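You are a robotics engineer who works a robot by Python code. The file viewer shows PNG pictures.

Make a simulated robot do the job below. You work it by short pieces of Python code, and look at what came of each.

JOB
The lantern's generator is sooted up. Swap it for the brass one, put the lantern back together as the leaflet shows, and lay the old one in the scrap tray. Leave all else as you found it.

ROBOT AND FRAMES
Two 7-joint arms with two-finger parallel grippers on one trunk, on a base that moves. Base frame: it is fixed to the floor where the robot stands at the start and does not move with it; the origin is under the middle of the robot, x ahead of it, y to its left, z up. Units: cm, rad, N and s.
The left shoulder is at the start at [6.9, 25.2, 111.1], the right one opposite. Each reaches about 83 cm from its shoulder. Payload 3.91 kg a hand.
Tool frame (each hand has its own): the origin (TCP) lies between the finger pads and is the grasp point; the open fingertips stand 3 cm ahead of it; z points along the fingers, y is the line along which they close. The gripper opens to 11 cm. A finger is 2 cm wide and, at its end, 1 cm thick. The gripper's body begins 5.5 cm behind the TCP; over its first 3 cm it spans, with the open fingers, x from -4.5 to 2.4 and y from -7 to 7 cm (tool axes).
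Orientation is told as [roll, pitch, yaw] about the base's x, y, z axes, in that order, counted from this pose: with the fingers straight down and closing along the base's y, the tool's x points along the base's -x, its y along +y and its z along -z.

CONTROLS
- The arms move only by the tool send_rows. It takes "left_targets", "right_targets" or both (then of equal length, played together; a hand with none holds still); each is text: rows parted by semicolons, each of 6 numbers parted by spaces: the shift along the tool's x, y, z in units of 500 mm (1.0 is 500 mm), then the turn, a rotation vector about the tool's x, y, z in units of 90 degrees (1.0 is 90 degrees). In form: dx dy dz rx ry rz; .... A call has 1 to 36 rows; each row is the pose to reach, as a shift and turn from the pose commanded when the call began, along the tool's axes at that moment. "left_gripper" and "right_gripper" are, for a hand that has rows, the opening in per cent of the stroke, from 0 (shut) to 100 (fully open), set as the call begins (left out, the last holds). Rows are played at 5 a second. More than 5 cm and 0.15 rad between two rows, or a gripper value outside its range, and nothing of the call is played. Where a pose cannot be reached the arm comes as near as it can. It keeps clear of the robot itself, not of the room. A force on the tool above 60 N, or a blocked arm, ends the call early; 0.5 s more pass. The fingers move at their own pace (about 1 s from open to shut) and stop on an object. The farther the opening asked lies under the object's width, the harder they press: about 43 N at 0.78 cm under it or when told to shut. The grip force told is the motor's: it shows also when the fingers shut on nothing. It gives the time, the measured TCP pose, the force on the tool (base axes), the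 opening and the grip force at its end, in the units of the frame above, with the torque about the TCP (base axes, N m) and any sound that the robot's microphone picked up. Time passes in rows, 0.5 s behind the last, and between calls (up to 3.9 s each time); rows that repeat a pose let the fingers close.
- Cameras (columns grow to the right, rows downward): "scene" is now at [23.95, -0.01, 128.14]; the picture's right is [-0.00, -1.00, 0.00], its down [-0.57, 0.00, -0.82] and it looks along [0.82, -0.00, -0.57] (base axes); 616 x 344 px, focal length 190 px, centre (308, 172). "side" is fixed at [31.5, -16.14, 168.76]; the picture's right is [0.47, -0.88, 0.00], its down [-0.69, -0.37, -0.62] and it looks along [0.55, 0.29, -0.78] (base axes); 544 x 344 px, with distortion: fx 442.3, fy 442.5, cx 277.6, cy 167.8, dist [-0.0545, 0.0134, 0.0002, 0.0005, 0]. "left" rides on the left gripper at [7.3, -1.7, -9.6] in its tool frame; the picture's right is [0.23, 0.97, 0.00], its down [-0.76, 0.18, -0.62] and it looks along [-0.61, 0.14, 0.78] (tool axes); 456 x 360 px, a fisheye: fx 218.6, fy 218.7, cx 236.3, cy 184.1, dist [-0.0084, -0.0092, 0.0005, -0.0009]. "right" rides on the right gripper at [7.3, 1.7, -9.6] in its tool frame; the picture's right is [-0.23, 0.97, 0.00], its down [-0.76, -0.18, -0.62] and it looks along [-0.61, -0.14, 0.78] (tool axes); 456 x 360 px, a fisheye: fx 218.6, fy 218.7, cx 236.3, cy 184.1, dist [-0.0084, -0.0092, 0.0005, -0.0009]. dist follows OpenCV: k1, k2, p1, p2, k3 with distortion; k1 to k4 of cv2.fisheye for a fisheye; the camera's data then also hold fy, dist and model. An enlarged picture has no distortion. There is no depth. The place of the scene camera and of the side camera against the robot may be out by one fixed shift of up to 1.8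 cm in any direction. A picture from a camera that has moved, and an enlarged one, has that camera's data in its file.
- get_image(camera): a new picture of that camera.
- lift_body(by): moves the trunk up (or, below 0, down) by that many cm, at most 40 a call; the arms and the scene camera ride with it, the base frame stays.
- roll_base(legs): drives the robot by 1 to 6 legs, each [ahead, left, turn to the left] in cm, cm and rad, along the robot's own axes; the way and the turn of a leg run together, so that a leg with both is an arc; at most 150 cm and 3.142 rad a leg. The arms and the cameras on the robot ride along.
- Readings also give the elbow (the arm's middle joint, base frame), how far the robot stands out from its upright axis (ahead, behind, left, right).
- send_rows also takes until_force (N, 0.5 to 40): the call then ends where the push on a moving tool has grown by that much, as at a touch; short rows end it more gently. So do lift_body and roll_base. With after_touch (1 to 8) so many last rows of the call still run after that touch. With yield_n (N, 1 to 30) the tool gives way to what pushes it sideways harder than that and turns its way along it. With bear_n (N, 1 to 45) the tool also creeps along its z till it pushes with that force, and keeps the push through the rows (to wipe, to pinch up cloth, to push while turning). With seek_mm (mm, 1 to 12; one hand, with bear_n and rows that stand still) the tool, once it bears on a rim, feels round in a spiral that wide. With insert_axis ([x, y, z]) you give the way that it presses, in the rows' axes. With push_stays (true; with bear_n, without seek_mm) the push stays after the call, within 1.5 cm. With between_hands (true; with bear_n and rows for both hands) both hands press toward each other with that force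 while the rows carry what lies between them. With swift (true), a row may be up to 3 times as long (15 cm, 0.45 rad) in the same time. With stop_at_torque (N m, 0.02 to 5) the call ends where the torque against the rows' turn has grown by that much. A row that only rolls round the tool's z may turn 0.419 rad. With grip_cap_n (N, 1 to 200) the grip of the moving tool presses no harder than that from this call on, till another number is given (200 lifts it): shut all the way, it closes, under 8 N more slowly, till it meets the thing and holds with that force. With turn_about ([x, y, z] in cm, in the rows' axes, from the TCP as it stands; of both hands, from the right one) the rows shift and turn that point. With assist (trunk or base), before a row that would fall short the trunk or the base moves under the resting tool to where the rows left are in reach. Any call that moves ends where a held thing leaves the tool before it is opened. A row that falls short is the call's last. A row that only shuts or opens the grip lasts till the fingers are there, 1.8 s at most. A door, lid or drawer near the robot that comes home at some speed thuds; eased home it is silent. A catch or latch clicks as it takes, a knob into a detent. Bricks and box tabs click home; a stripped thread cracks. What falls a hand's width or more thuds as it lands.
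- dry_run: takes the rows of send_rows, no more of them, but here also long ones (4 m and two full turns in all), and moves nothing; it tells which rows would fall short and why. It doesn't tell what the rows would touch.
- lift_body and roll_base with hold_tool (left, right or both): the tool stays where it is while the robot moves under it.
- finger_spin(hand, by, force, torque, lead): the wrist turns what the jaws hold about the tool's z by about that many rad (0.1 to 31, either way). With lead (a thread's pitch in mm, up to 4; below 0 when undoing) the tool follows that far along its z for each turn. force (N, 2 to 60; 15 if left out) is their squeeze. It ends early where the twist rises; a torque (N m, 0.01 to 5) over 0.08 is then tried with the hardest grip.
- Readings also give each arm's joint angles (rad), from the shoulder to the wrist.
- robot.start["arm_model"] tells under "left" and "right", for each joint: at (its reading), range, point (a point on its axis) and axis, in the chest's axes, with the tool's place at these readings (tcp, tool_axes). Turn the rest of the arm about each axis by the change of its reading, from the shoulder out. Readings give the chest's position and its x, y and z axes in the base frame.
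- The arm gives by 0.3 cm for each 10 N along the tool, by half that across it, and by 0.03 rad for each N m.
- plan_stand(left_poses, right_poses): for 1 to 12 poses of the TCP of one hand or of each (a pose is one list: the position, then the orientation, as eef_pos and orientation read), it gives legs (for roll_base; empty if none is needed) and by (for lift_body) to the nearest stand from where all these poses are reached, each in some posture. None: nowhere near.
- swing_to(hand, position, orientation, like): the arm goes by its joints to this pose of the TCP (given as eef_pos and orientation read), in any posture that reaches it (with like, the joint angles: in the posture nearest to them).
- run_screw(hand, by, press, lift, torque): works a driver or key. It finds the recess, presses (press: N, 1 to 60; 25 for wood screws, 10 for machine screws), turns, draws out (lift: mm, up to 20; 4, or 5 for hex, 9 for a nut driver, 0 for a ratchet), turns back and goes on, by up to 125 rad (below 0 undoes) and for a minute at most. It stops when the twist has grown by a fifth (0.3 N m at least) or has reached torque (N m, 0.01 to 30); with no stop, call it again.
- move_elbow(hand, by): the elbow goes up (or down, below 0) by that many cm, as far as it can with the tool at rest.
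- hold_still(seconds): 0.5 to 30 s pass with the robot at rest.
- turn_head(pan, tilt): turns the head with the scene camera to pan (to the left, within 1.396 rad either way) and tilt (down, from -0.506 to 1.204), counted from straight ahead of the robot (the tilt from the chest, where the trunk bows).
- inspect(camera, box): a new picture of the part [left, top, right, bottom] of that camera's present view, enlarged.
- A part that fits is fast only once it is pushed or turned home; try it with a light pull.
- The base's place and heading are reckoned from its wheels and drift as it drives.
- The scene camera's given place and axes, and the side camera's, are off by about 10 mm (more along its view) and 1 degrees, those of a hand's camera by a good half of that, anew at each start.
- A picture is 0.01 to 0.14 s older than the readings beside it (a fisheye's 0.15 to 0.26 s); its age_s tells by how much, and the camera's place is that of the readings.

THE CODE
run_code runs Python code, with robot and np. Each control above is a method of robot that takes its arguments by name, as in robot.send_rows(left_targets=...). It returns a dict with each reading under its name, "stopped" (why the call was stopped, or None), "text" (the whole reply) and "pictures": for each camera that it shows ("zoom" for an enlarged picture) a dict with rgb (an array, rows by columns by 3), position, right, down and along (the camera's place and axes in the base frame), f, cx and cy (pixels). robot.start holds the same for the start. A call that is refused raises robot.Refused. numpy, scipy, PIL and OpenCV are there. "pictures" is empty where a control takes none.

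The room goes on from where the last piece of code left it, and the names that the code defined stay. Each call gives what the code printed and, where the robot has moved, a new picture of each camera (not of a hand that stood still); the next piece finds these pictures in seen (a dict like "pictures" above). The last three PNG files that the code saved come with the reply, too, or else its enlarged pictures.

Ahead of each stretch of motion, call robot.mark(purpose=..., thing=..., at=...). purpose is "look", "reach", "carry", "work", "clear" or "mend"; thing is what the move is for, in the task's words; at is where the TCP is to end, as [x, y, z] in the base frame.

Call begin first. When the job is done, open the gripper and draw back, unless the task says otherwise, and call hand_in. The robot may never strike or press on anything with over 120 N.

Request:
begin()

```text
The code runs in /workdir/runs/start0.
time_s: 0.0
left_eef_pos: [41.95, 20.54, 116.02]
left_orientation: [-0.002, -0.001, 0.003]
left_contact_force: [0.5, -0.9, -0.1]
left_wrist_torque: [0.0, 0.0, -0.08]
left_opening: 11.0
left_grasp_force: 0.1
left_joint angles: [2.429, 0.752, -1.251, 1.878, -1.117, 2.0, -1.869]
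left_elbow: [31.42, 45.75, 120.94]
right_eef_pos: [40.83, -14.17, 115.78]
right_orientation: [-0.001, -0.001, 0.001]
right_contact_force: [0.2, 0.5, 0.1]
right_wrist_torque: [-0.01, 0.01, -0.02]
right_opening: 10.99
right_grasp_force: 0.0
right_joint angles: [2.419, 0.588, -1.234, 1.871, -1.11, 1.963, -1.717]
right_elbow: [34.31, -41.44, 122.0]
trunk travel left (down, up): [-37.5, 13.9]
robot x, y, heading: [-0.06, 0.18, -0.002]
stands out: [46.5, 30.0, 53.2, 48.4]
chest position: [5.15, -0.03, 112.09]
chest axes: [[0.8749, 0.0, -0.4843], [0.0, 1.0, 0.0], [0.4843, 0.0, 0.8749]]
head pan, tilt: [-0.002, 0.604]
at 0 s; pictures: scene, right, left, side
```

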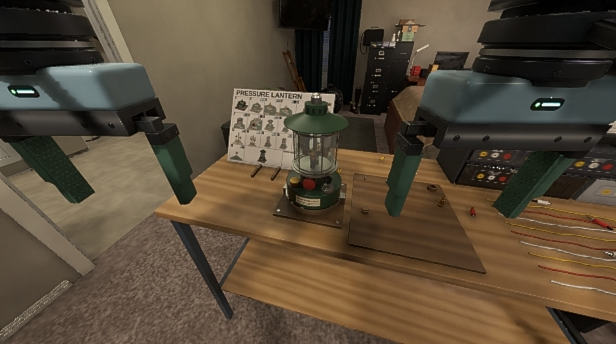

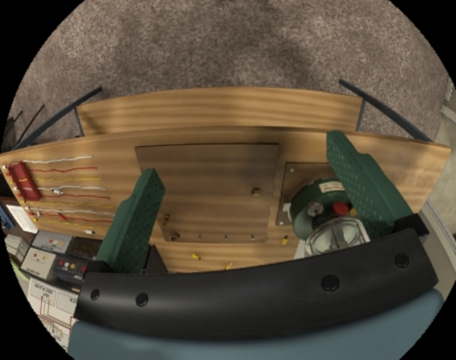

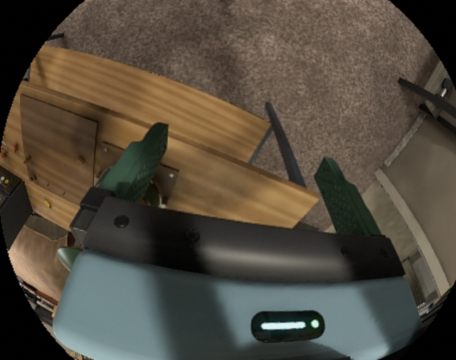

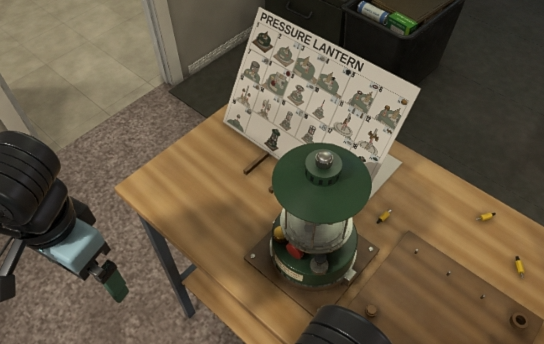

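```python
from PIL import Image
import os
def save(img,name,scale=1):
    im=Image.fromarray(img)
    if scale!=1: im=im.resize((int(im.width*scale),int(im.height*scale)),Image.LANCZOS)
    im.save(name)
r=robot.inspect(camera="side",box=[215,0,425,180]); print(r['text']); 
print(r['pictures']['zoom']['rgb'].shape)
save(r['pictures']['zoom']['rgb'],'a.png')
r=robot.inspect(camera="scene",box=[222,82,342,172]);
save(r['pictures']['zoom']['rgb'],'b.png')
r=robot.inspect(camera="scene",box=[260,85,390,235]);
save(r['pictures']['zoom']['rgb'],'c.png')
print(robot.start.keys())
print(robot.start['arm_model'])
```

```text
1.90 times; it has an f, cx and cy of its own
(346, 544, 3)
dict_keys(['stopped', 'text', 'time_s', 'left_eef_pos', 'left_orientation', 'left_contact_force', 'left_wrist_torque', 'left_opening', 'left_grasp_force', 'left_joint angles', 'left_elbow', 'right_eef_pos', 'right_orientation', 'right_contact_force', 'right_wrist_torque', 'right_opening', 'right_grasp_force', 'right_joint angles', 'right_elbow', 'trunk travel left (down, up)', 'robot x, y, heading', 'stands out', 'chest position', 'chest axes', 'head pan, tilt', 'pictures', 'arm_model'])
{'left': {'at': [2.42932, 0.75154, -1.25158, 1.87797, -1.11753, 2.00085, -1.86995], 'range': [[-1.15192, 2.96706], [-0.40143, 2.56563], [-2.56563, 2.56563], [0.03491, 2.51327], [-2.86234, 2.86234], [-2.00713, 2.00713], [-3.00197, 3.00197]], 'point': [[2.0, 18.2, 0.0], [2.0, 25.2, 0.0], [6.77, 32.02, 5.52], [18.45, 45.84, 20.49], [20.31, 38.63, 27.58], [21.0, 20.51, 37.94], [23.66, 20.5, 33.13]], 'axis': [[0.0, -1.0, 0.0], [-0.7569, 0.0, 0.6535], [-0.4775, -0.6827, -0.5531], [0.8587, -0.2293, -0.4584], [-0.033, 0.8677, -0.4959], [0.8358, 0.2961, 0.4624], [-0.4844, 0.0011, 0.8749]], 'slides': [False, False, False, False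, False, False, False], 'tcp': [30.2, 20.48, 21.32], 'tool_axes': [[-0.8749, -0.0014, -0.4844], [-0.0007, 1.0, -0.0016], [0.4844, -0.0011, -0.8749]]}, 'right': {'at': [2.41903, 0.58887, -1.23465, 1.87064, -1.1102, 1.96332, -1.71688], 'range': [[-1.15192, 2.96706], [-0.40143, 2.56563], [-2.56563, 2.56563], [0.03491, 2.51327], [-2.86234, 2.86234], [-2.00713, 2.00713], [-3.00197, 3.00197]], 'point': [[2.0, -18.2, 0.0], [2.0, -25.2, 0.0], [7.49, -30.75, 6.23], [20.6, -41.33, 22.59], [21.6, -33.24, 28.85], [20.19, -14.15, 37.21], [22.85, -14.15, 32.4]], 'axis': [[0.0, -1.0, 0.0], [0.7501, 0.0, -0.6613], [0.55, -0.5554, 0.6238], [-0.8293, -0.2743, 0.4869], [-0.0676, 0.9141, 0.3999], [-0.8656, 0.1457, -0.4791], [0.4843, 0.0, -0.8749]], 'slides': [False, False, False, False, False, False, False], 'tcp': [29.39, -14.14, 20.59], 'tool_axes': [[-0.8749, 0.0001, -0.4843], [0.0001, 1.0, 0.0001], [0.4843, 0.0, -0.8749]]}}
at 0 s; pictures: a.png, b.png, c.png
```

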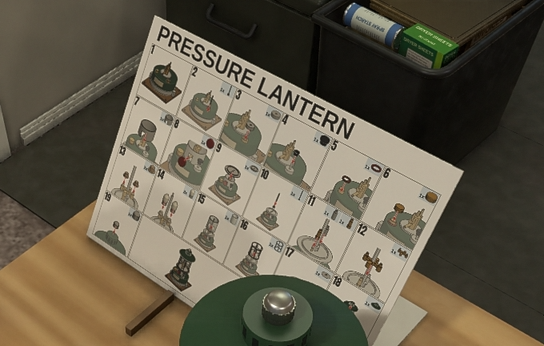

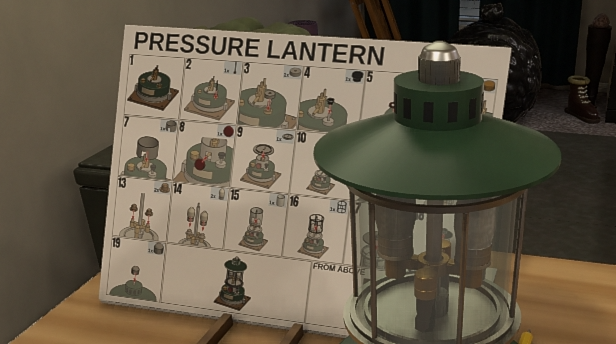

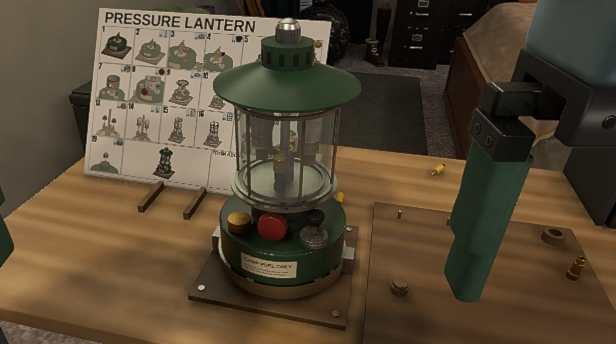

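```python
def zoom(cam,box,name=None,scale=1):
    r=robot.inspect(camera=cam,box=box)
    p=r['pictures']['zoom']
    if name: save(p['rgb'],name,scale)
    return p
p=zoom('side',[240,20,330,95],'a.png',2)
p=zoom('side',[315,55,415,135],'b.png',2)
p=zoom('side',[222,70,312,145],'c.png',2)
print({k:v for k,v in p.items() if k!='rgb'})
```

```text
{'position': array([ 31.5 , -16.14, 168.76]), 'right': array([ 0.4687, -0.8833,  0.    ]), 'down': array([-0.6904, -0.3663, -0.6238]), 'along': array([ 0.5511,  0.2924, -0.7815]), 'f': 2030.2, 'cx': 320.8, 'cy': 450.3, 'age_s': 0.09}
at 0 s; pictures: a.png, b.png, c.png
```

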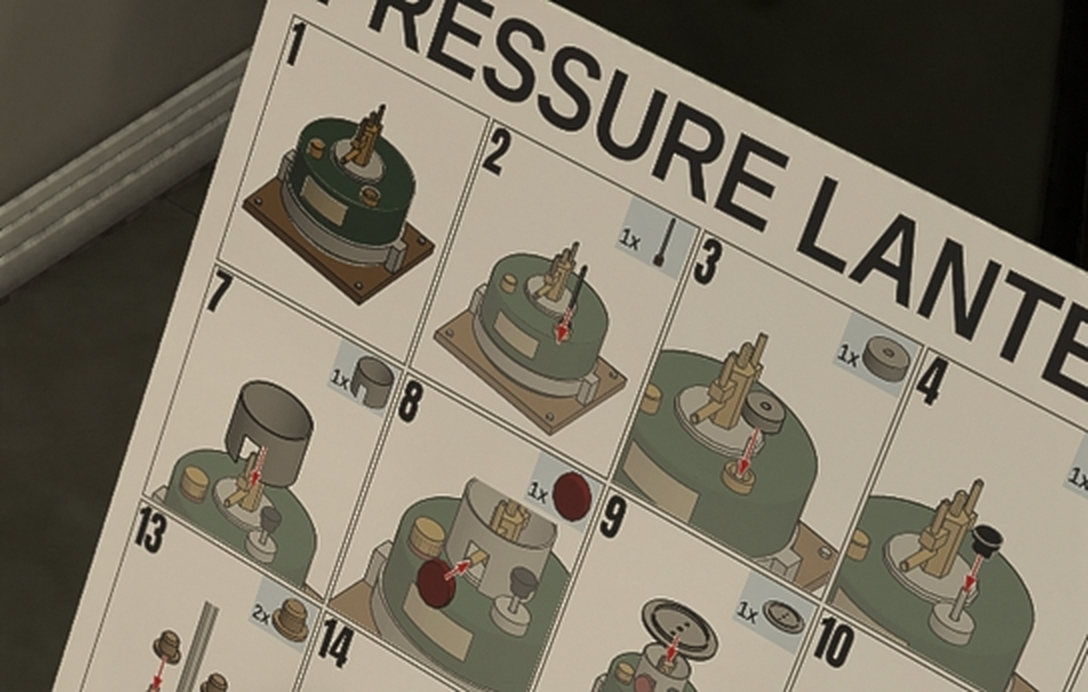

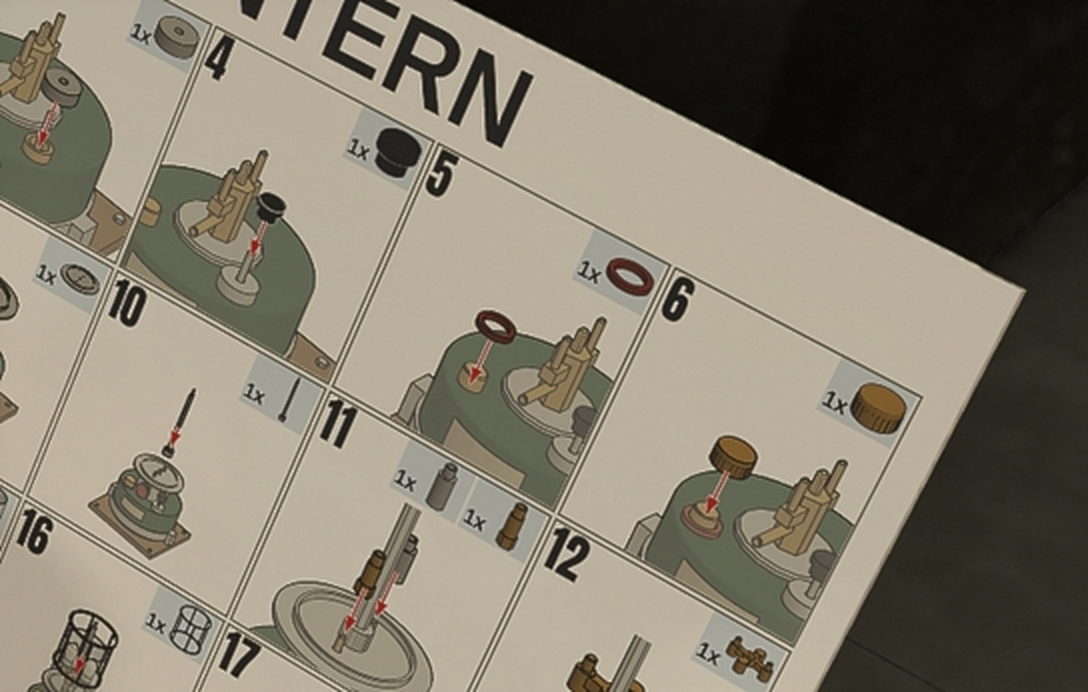

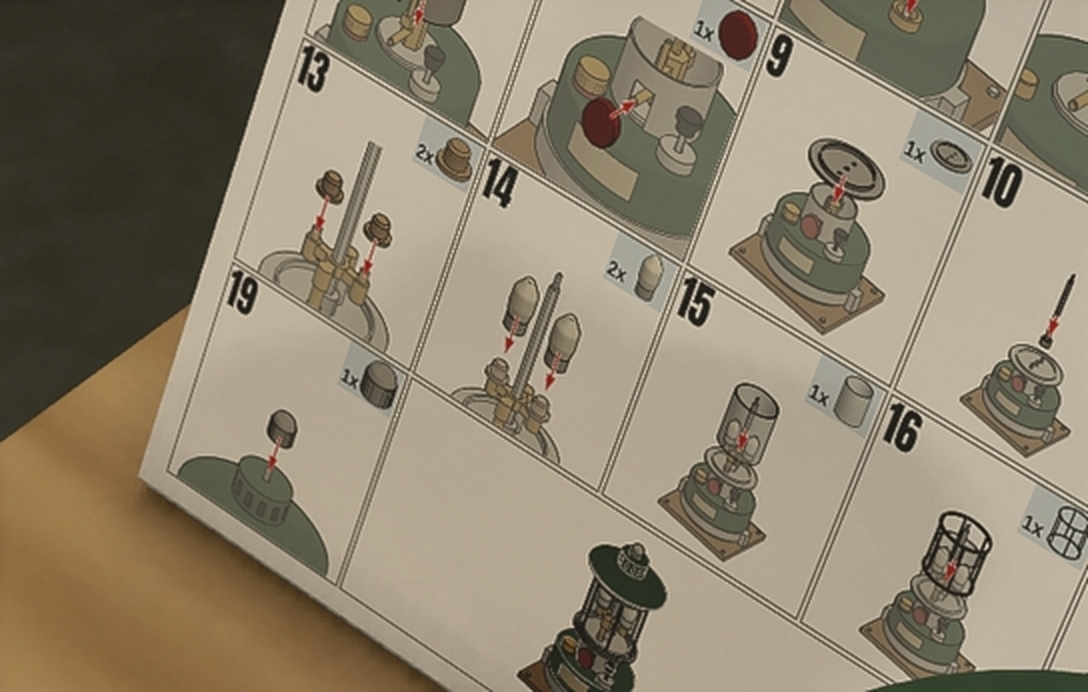

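```python
p=zoom('side',[325,100,405,165],'a.png',2)
p=zoom('side',[255,140,395,290],'b.png',2)
p=zoom('scene',[280,90,350,180],'c.png',2)
```

```text
at 0 s; pictures: a.png, b.png, c.png
```

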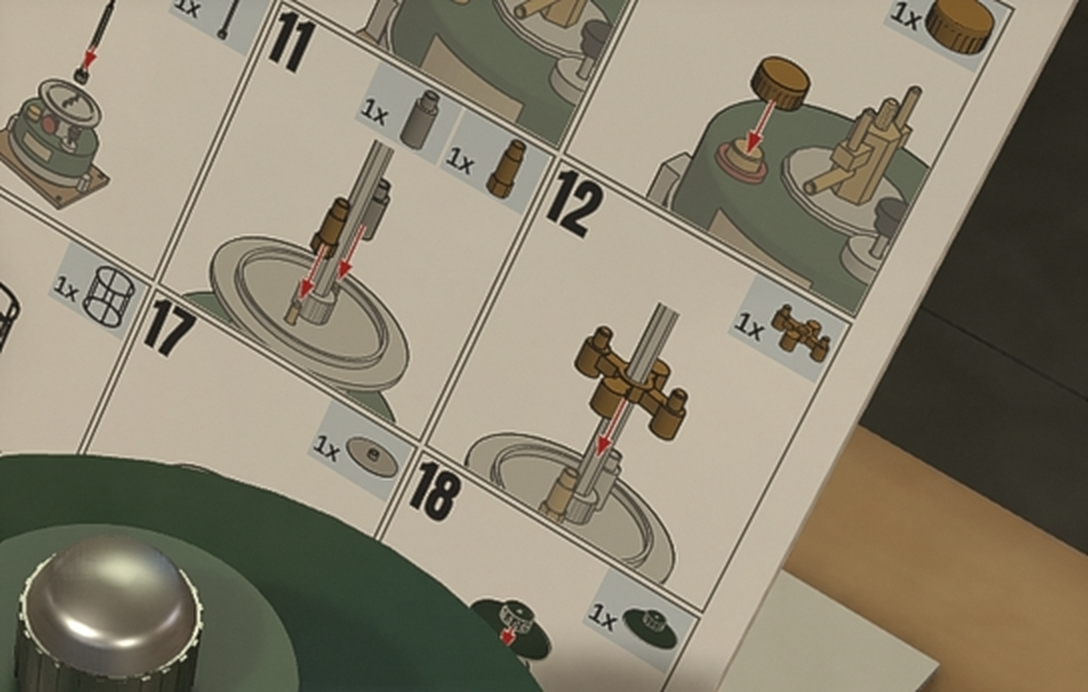

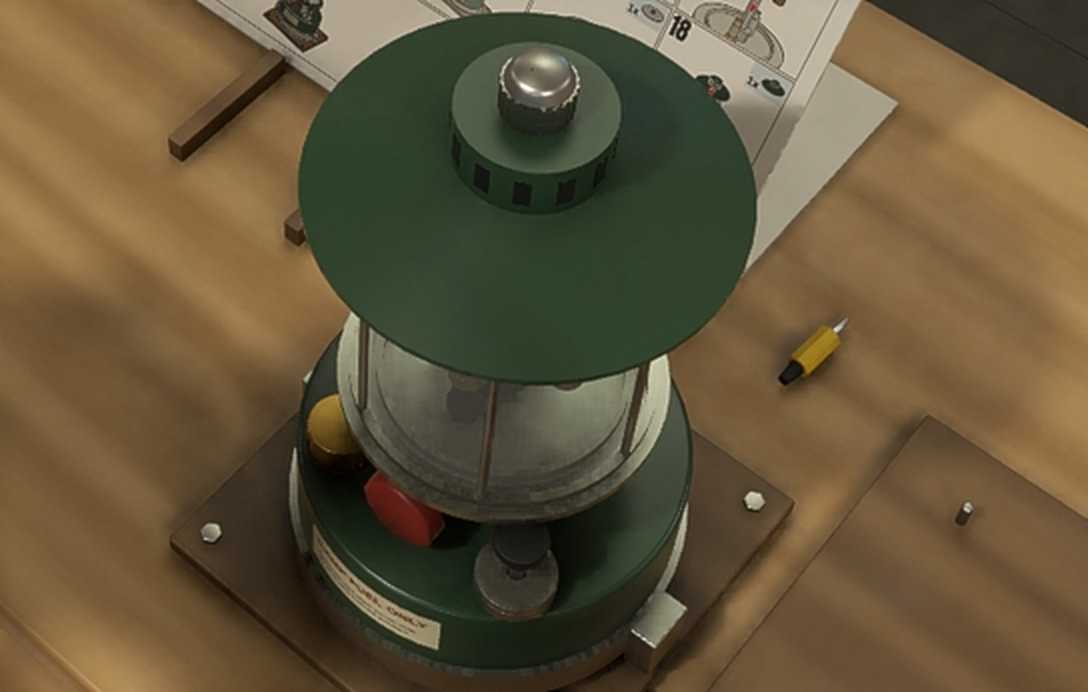

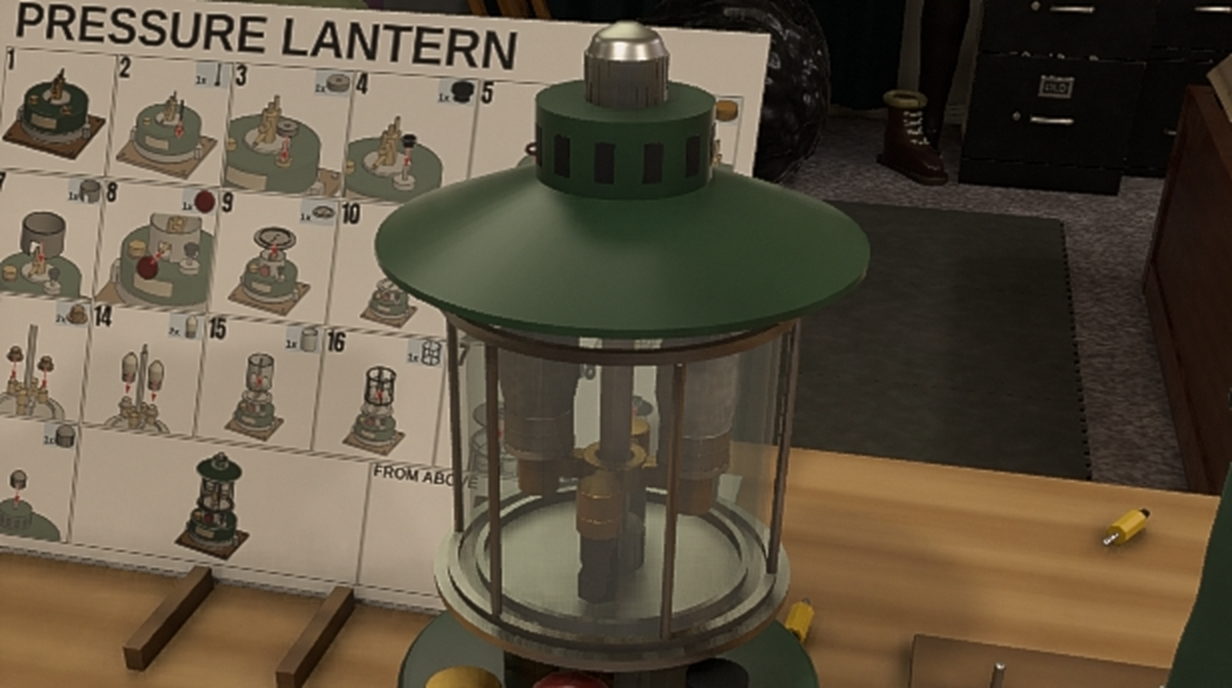

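```python
p=zoom('scene',[340,150,500,280],'a.png',2)
p=zoom('side',[360,200,544,344],'b.png',2)
p=zoom('right',[120,130,300,280],'c.png',2)
```

```text
at 0 s; pictures: a.png, b.png, c.png
```

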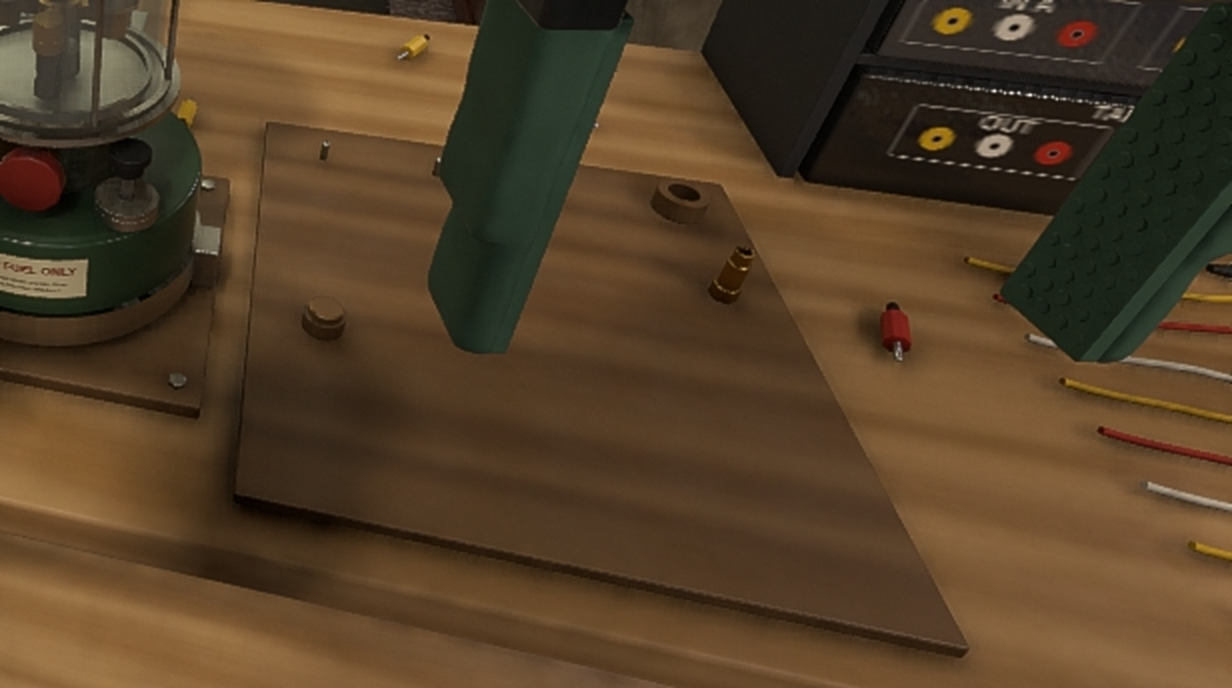

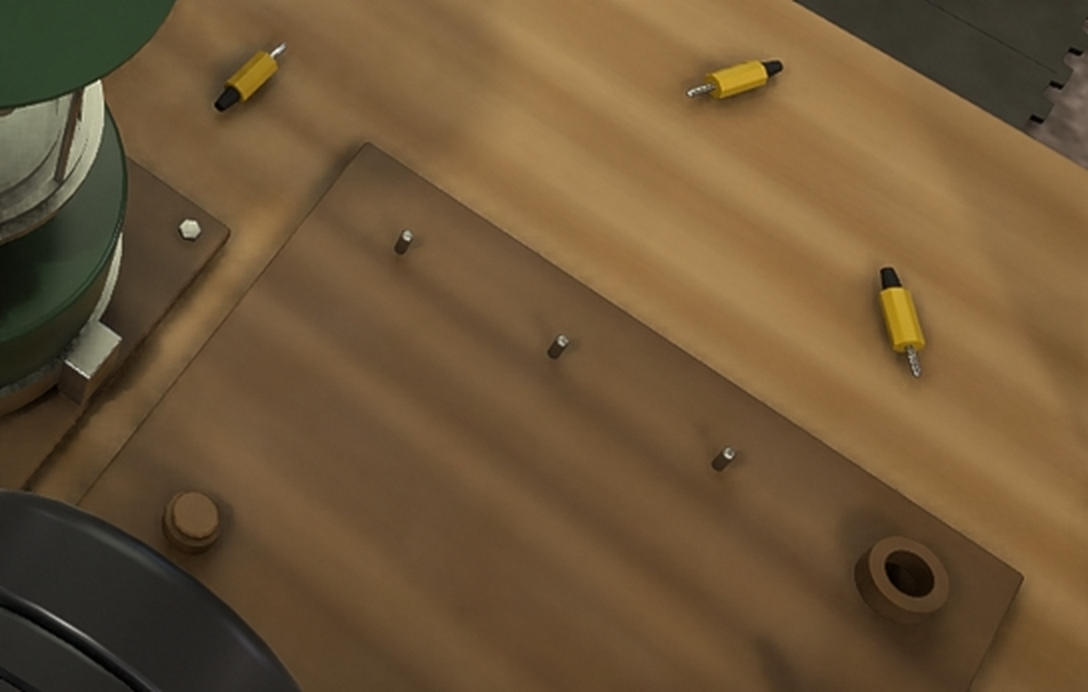

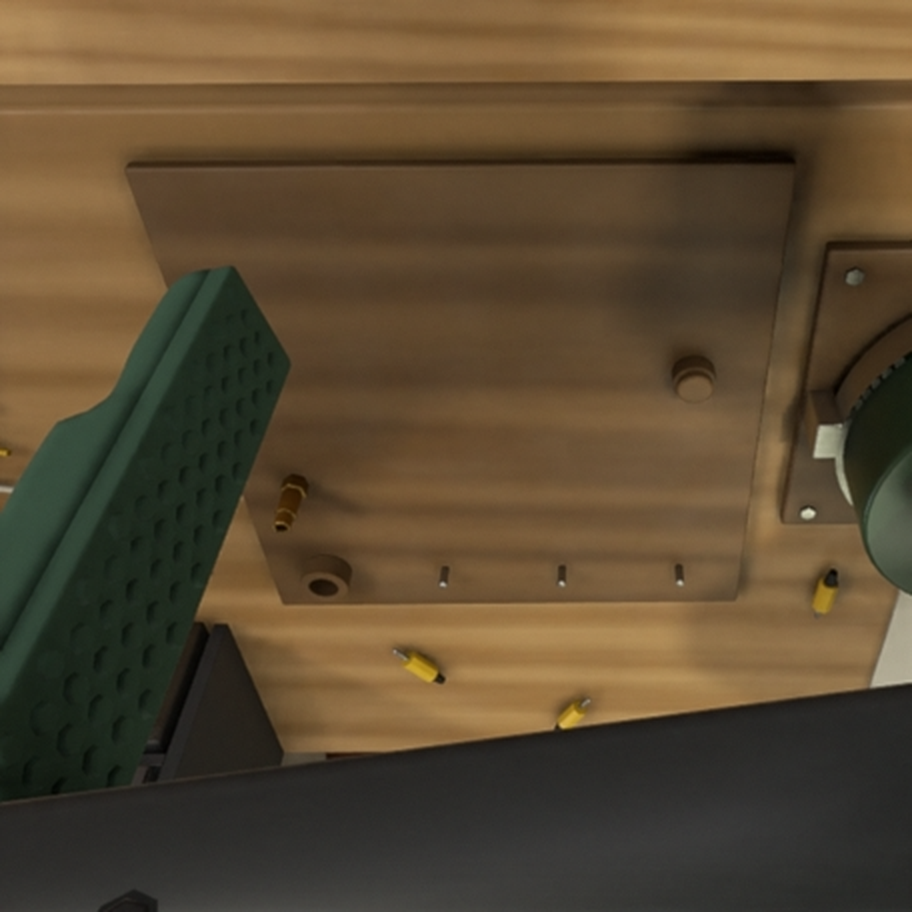

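```python
p=zoom('right',[0,120,130,260],'a.png',2)
p=zoom('scene',[470,150,616,310],'b.png',2)
p=zoom('side',[100,60,300,260],'c.png',2)
```

```text
at 0 s; pictures: a.png, b.png, c.png
```

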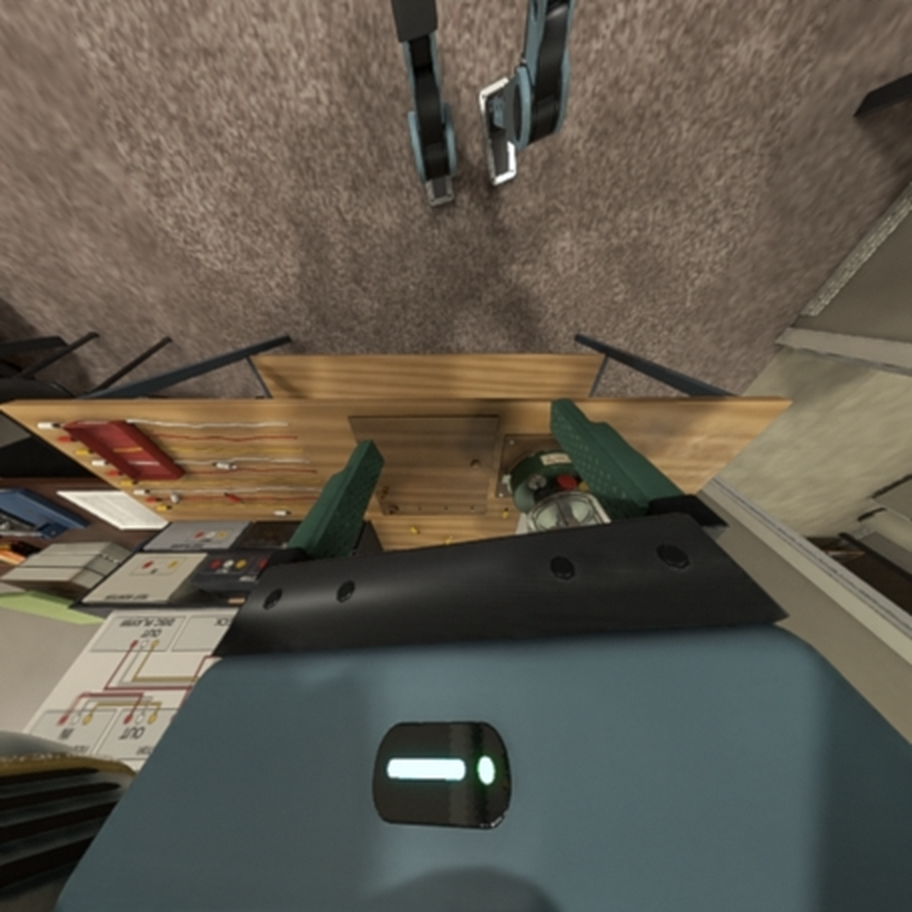

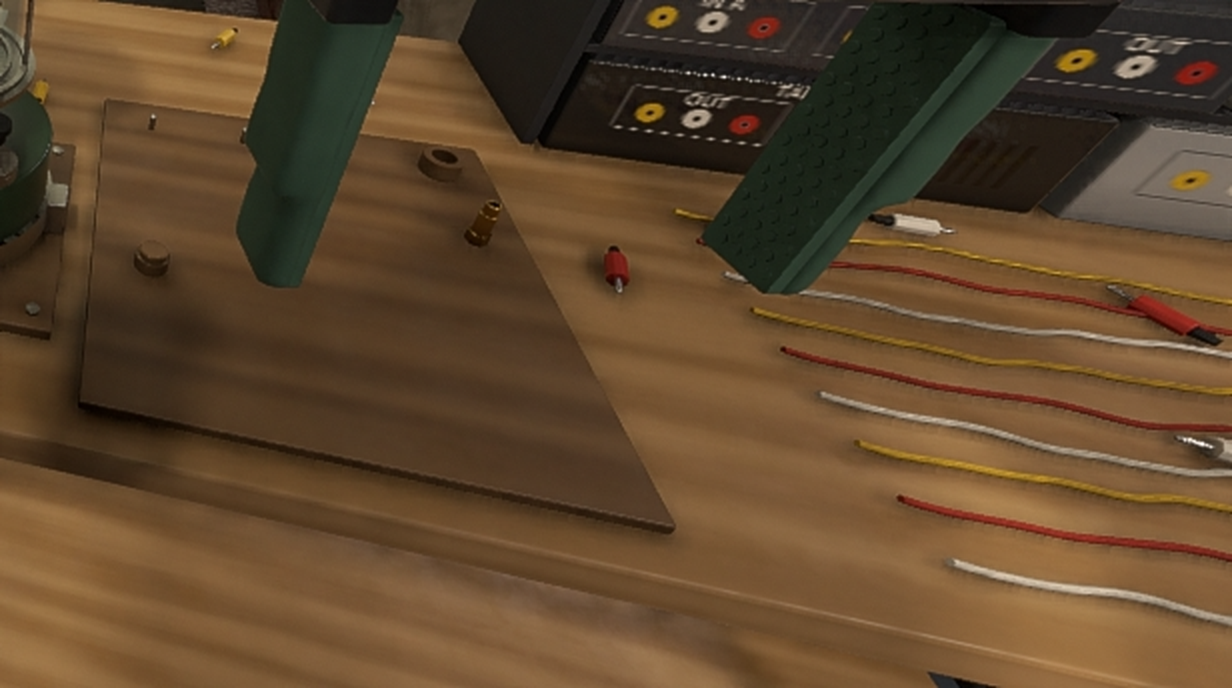

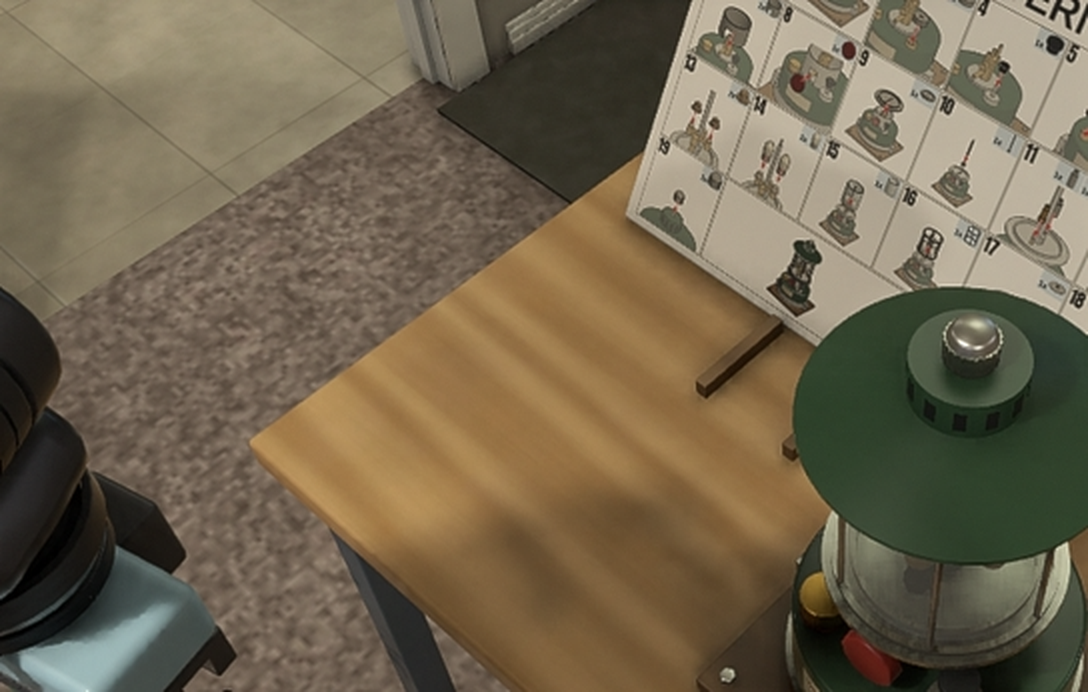

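```python
p=zoom('right',[5,155,55,205],'a.png',2)
print({k:v for k,v in p.items() if k!='rgb'})
for k,v in robot.start['pictures'].items():
    print(k,{a:b for a,b in v.items() if a!='rgb'})
save(robot.start['pictures']['right']['rgb'],'b.png',2.5)
save(robot.start['pictures']['scene']['rgb'],'c.png',2.5)
```

```text
{'position': array([ 33.73, -12.33, 125.44]), 'right': array([2.279e-01, 9.737e-01, 1.000e-04]), 'down': array([ 0.762 , -0.1785,  0.6225]), 'along': array([ 0.6062, -0.1417, -0.7827]), 'f': 567.5, 'cx': 1086.4, 'cy': 247.4, 'age_s': 0.219}
scene {'position': array([ 2.3950e+01, -1.0000e-02,  1.2814e+02]), 'right': array([-9.e-04, -1.e+00,  0.e+00]), 'down': array([-5.676e-01,  5.000e-04, -8.233e-01]), 'along': array([ 8.233e-01, -7.000e-04, -5.676e-01]), 'f': 190.3, 'cx': 308.0, 'cy': 172.0, 'age_s': 0.037}
right {'position': array([ 33.73, -12.33, 125.44]), 'right': array([2.279e-01, 9.737e-01, 1.000e-04]), 'down': array([ 0.762 , -0.1785,  0.6225]), 'along': array([ 0.6062, -0.1417, -0.7827]), 'f': 218.6, 'cx': 236.3, 'cy': 184.1, 'fy': 218.7, 'dist': array([-0.0084, -0.0092,  0.0005, -0.0009]), 'model': 'fisheye', 'age_s': 0.219}
left {'position': array([ 34.63,  18.83, 125.51]), 'right': array([-0.229 ,  0.9734, -0.0025]), 'down': array([0.7605, 0.1804, 0.6237]), 'along': array([ 0.6076,  0.1409, -0.7817]), 'f': 218.6, 'cx': 236.3, 'cy': 184.1, 'fy': 218.7, 'dist': array([-0.0084, -0.0092,  0.0005, -0.0009]), 'model': 'fisheye', 'age_s': 0.239}
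side {'position': array([ 31.5 , -16.14, 168.76]), 'right': array([ 0.4687, -0.8833,  0.    ]), 'down': array([-0.6904, -0.3663, -0.6238]), 'along': array([ 0.5511,  0.2924, -0.7815]), 'f': 442.3, 'cx': 277.6, 'cy': 167.8, 'fy': 442.5, 'dist': array([-0.0545,  0.0134,  0.0002,  0.0005,  0.    ]), 'model': 'radial', 'age_s': 0.09}
at 0 s; pictures: a.png, b.png, c.png
```

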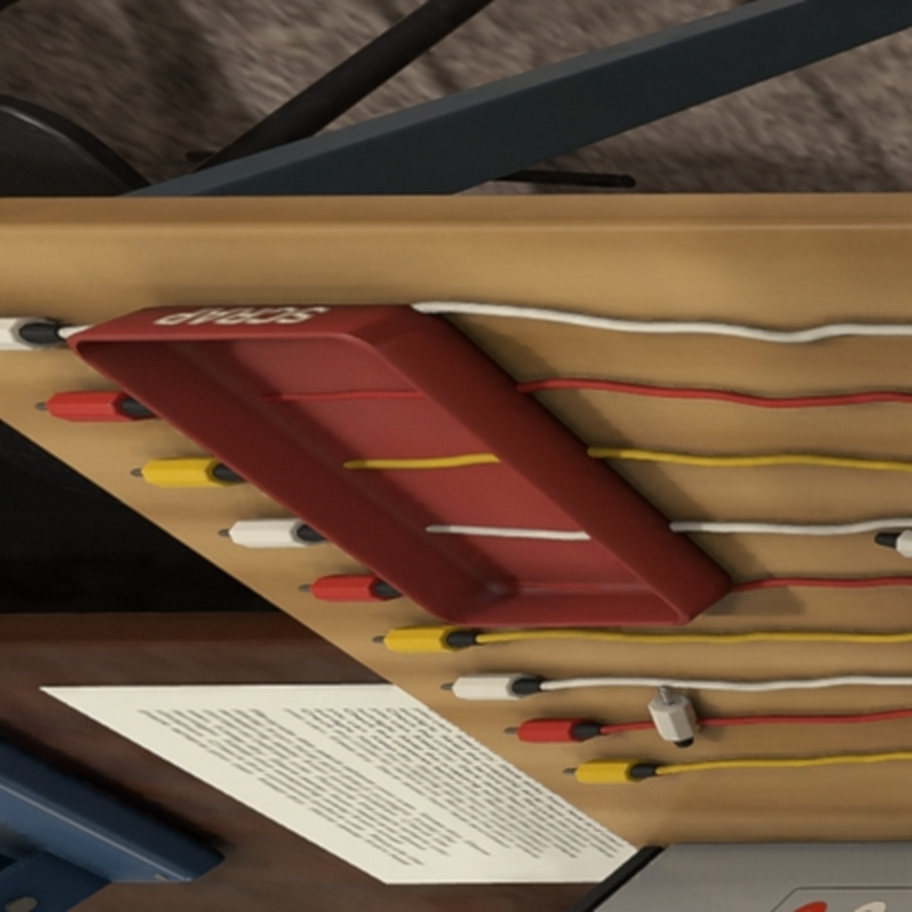

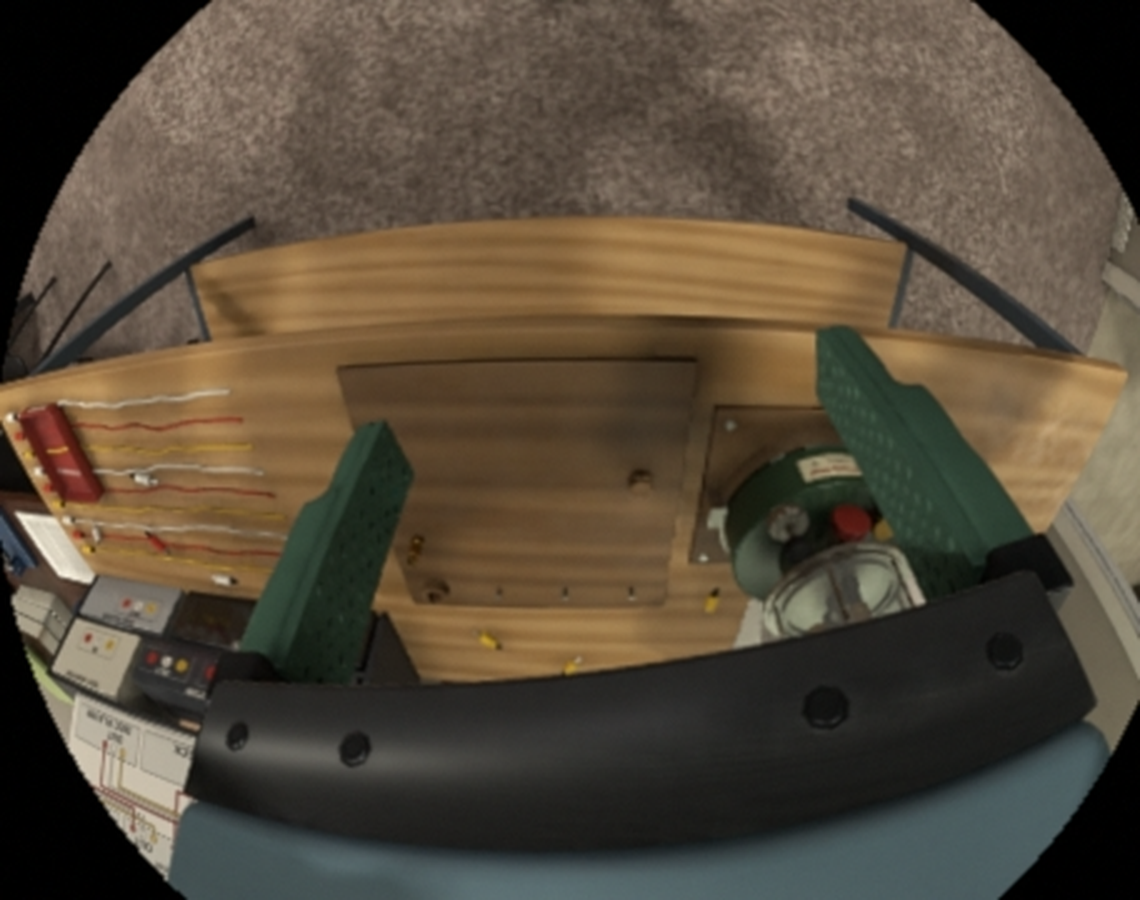

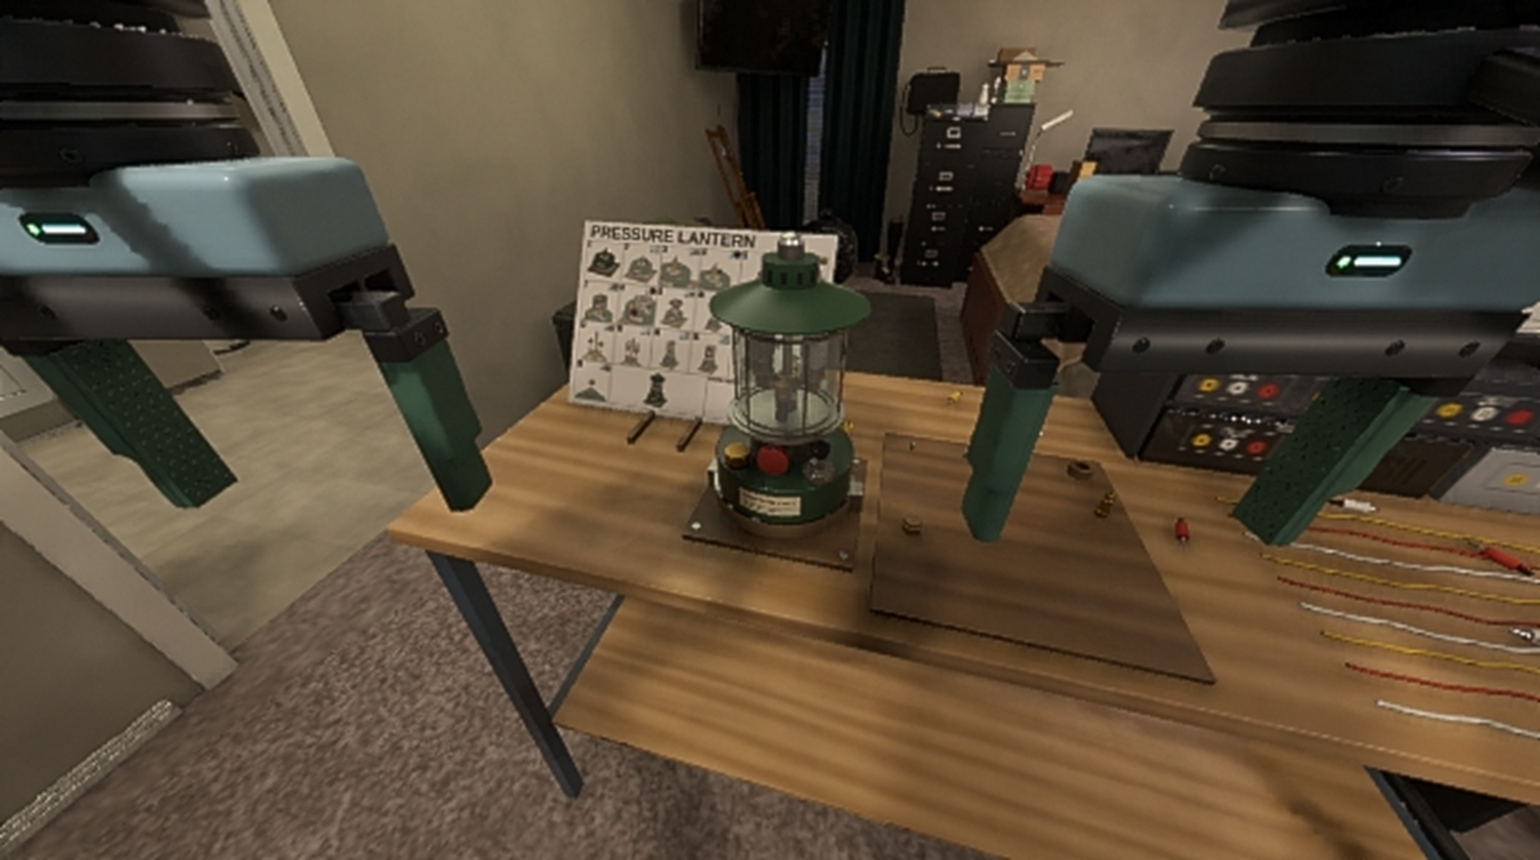

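```python
import cv2, pickle
from scipy.spatial.transform import Rotation as Rot
from scipy.optimize import least_squares
np.set_printoptions(precision=3,suppress=True,linewidth=160)
def ray(p,u,v):
    if p.get('model')=='fisheye':
        K=np.array([[p['f'],0,p['cx']],[0,p['fy'],p['cy']],[0,0,1.]])
        xy=cv2.fisheye.undistortPoints(np.array([[[u,v]]],float),K,np.array(p['dist'],float))[0,0]
    elif p.get('model')=='radial':
        K=np.array([[p['f'],0,p['cx']],[0,p['fy'],p['cy']],[0,0,1.]])
        xy=cv2.undistortPoints(np.array([[[u,v]]],float),K,np.array(p['dist'],float))[0,0]
    else: xy=np.array([(u-p['cx'])/p['f'],(v-p['cy'])/p['f']])
    d=xy[0]*np.array(p['right'])+xy[1]*np.array(p['down'])+np.array(p['along'])
    return np.array(p['position'],float),d/np.linalg.norm(d)
def proj(p,X):
    X=np.atleast_2d(np.array(X,float))-np.array(p['position'])
    c=np.stack([X@np.array(p['right']),X@np.array(p['down']),X@np.array(p['along'])],1)
    if p.get('model')=='fisheye':
        r=np.hypot(c[:,0],c[:,1])+1e-12; th=np.arctan2(r,c[:,2]); k=p['dist']
        td=th*(1+k[0]*th**2+k[1]*th**4+k[2]*th**6+k[3]*th**8)
        return np.stack([p['f']*td*c[:,0]/r+p['cx'],p['fy']*td*c[:,1]/r+p['cy']],1)
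    x=c[:,0]/c[:,2];y=c[:,1]/c[:,2]
    if p.get('model')=='radial':
        k=p['dist'];r2=x*x+y*y;s=1+k[0]*r2+k[1]*r2*r2
        x,y=x*s+2*k[2]*x*y+k[3]*(r2+2*x*x),y*s+k[2]*(r2+2*y*y)+2*k[3]*x*y
        return np.stack([p['f']*x+p['cx'],p['fy']*y+p['cy']],1)
    return np.stack([p['f']*x+p['cx'],p['f']*y+p['cy']],1)
def tri(rays):
    A=np.zeros((3,3));b=np.zeros(3)
    for o,d in rays:
        M=np.eye(3)-np.outer(d,d);A+=M;b+=M@o
    X=np.linalg.solve(A,b)
    return X,[round(float(np.linalg.norm(np.cross(X-o,d))),2) for o,d in rays]
def onz(r,z):
    o,d=r;return o+d*(z-o[2])/d[2]
S0=robot.start['pictures']
Z={}
def up(p,s):
    q=dict(p);im=Image.fromarray(p['rgb']);q['rgb']=np.array(im.resize((im.width*s,im.height*s),Image.LANCZOS))
    q['f']=p['f']*s;q['cx']=(p['cx']+.5)*s-.5;q['cy']=(p['cy']+.5)*s-.5
    if 'fy' in p:q['fy']=p['fy']*s
    return q
def zz(cam,box,key,name=None,s=2):
    r=robot.inspect(camera=cam,box=[float(b) for b in box]); p=up(r['pictures']['zoom'],s); p['cam']=cam
    for k in ('left_eef_pos','left_orientation','right_eef_pos','right_orientation'):
        if k in r: p[k]=r[k]
    Z[key]=p
    if name: save(p['rgb'],name)
    return p
p=zz('scene',[340,150,500,280],'sc_board')
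p=zz('side',[360,200,544,344],'sd_board')
p=zz('right',[120,130,300,280],'r_board')
p=zz('side',[255,140,395,290],'sd_lan')
p=zz('scene',[280,90,350,180],'sc_top')
pts={'pin1':[('sc_board',325,143),('sd_board',407,235),('r_board',680,583)],
'pin2':[('sd_board',563,341),('r_board',562,583)],
'pin3':[('sd_board',729,453),('r_board',443,583)],
'ring':[('sc_board',683,192),('sd_board',909,573),('r_board',324,585)],
'boss':[('sc_board',324,306),('sd_board',195,515),('r_board',695,386)],
'gen':[('sc_board',744,250),('r_board',281,527)],
'bc1':[('sc_board',268,123),('sd_board',367,143),('r_board',738,599)],
'bc2':[('sc_board',721,185),('sd_board',1023,577),('r_board',283,604)],
'bc3':[('sc_board',968,649),('r_board',126,166)],
'bc4':[('sc_board',235,494),('r_board',795,163)],
'bolt1':[('sc_board',208,184),('sd_board',190,229),('r_board',808,514)],
'bolt2':[('sc_board',177,379),('r_board',854,277)],
'nut':[('sd_lan',541,70),('sc_top',628,26)]}
for k,v in pts.items():
    X,e=tri([ray(Z[a],u,w) for a,u,w in v]);print(k,X,e)
print([k for k in p if k!='rgb'])
```

```text
pin1 [ 83.33  -20.714  86.547] [1.67, 0.64, 1.81]
pin2 [ 81.788 -27.586  87.375] [1.02, 1.02]
pin3 [ 80.322 -35.081  87.068] [0.9, 0.9]
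ring [ 78.237 -43.276  86.321] [1.97, 0.34, 1.78]
boss [ 67.144 -16.797  86.294] [1.46, 0.66, 1.67]
gen [ 61.9   -34.848  95.914] [1.61, 1.61]
bc1 [ 87.837 -17.634  85.199] [1.75, 0.8, 1.95]
bc2 [ 80.988 -47.883  84.939] [2.13, 0.35, 1.87]
bc3 [ 48.825 -41.442  83.191] [1.57, 1.57]
bc4 [53.295 -9.303 88.311] [1.37, 1.37]
bolt1 [ 79.451 -11.948  85.837] [1.56, 0.79, 1.78]
bolt2 [58.947 -7.365 89.581] [1.32, 1.32]
nut [ 73.102  -2.135 117.577] [0.0, 0.0]
['position', 'right', 'down', 'along', 'f', 'cx', 'cy', 'age_s', 'cam']
at 0 s; pictures: 020_zoom.png, 021_zoom.png, 022_zoom.png
```

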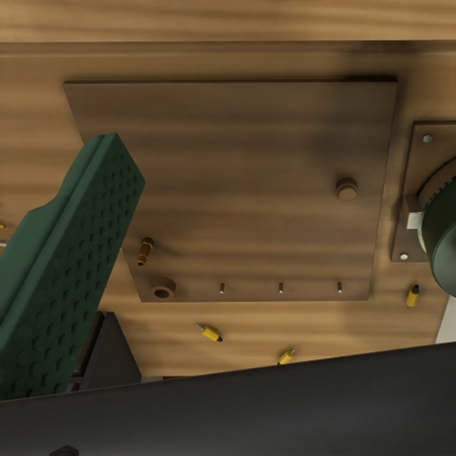

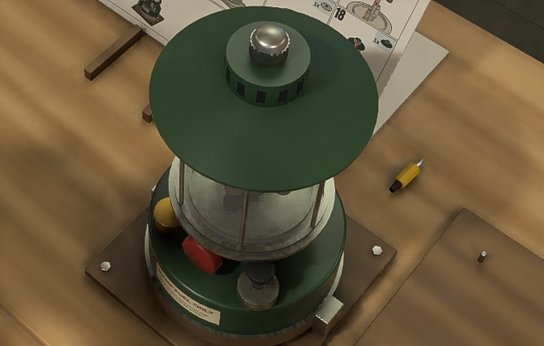

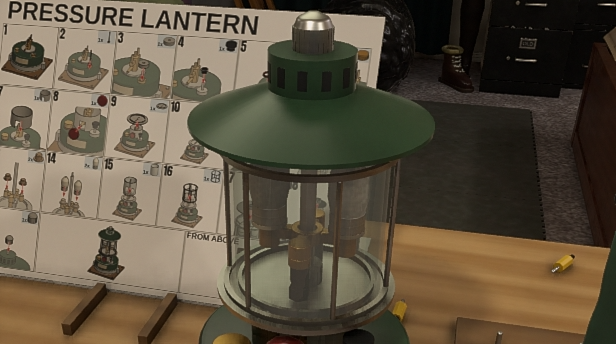

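```python
p=zz('scene',[262,160,362,235],'sc_base','a.png')
p=zz('right',[270,150,375,260],'r_lan','b.png')
p=zz('left',[10,80,190,230],'l_board','c.png')
```

```text
at 0 s; pictures: a.png, b.png, c.png
```

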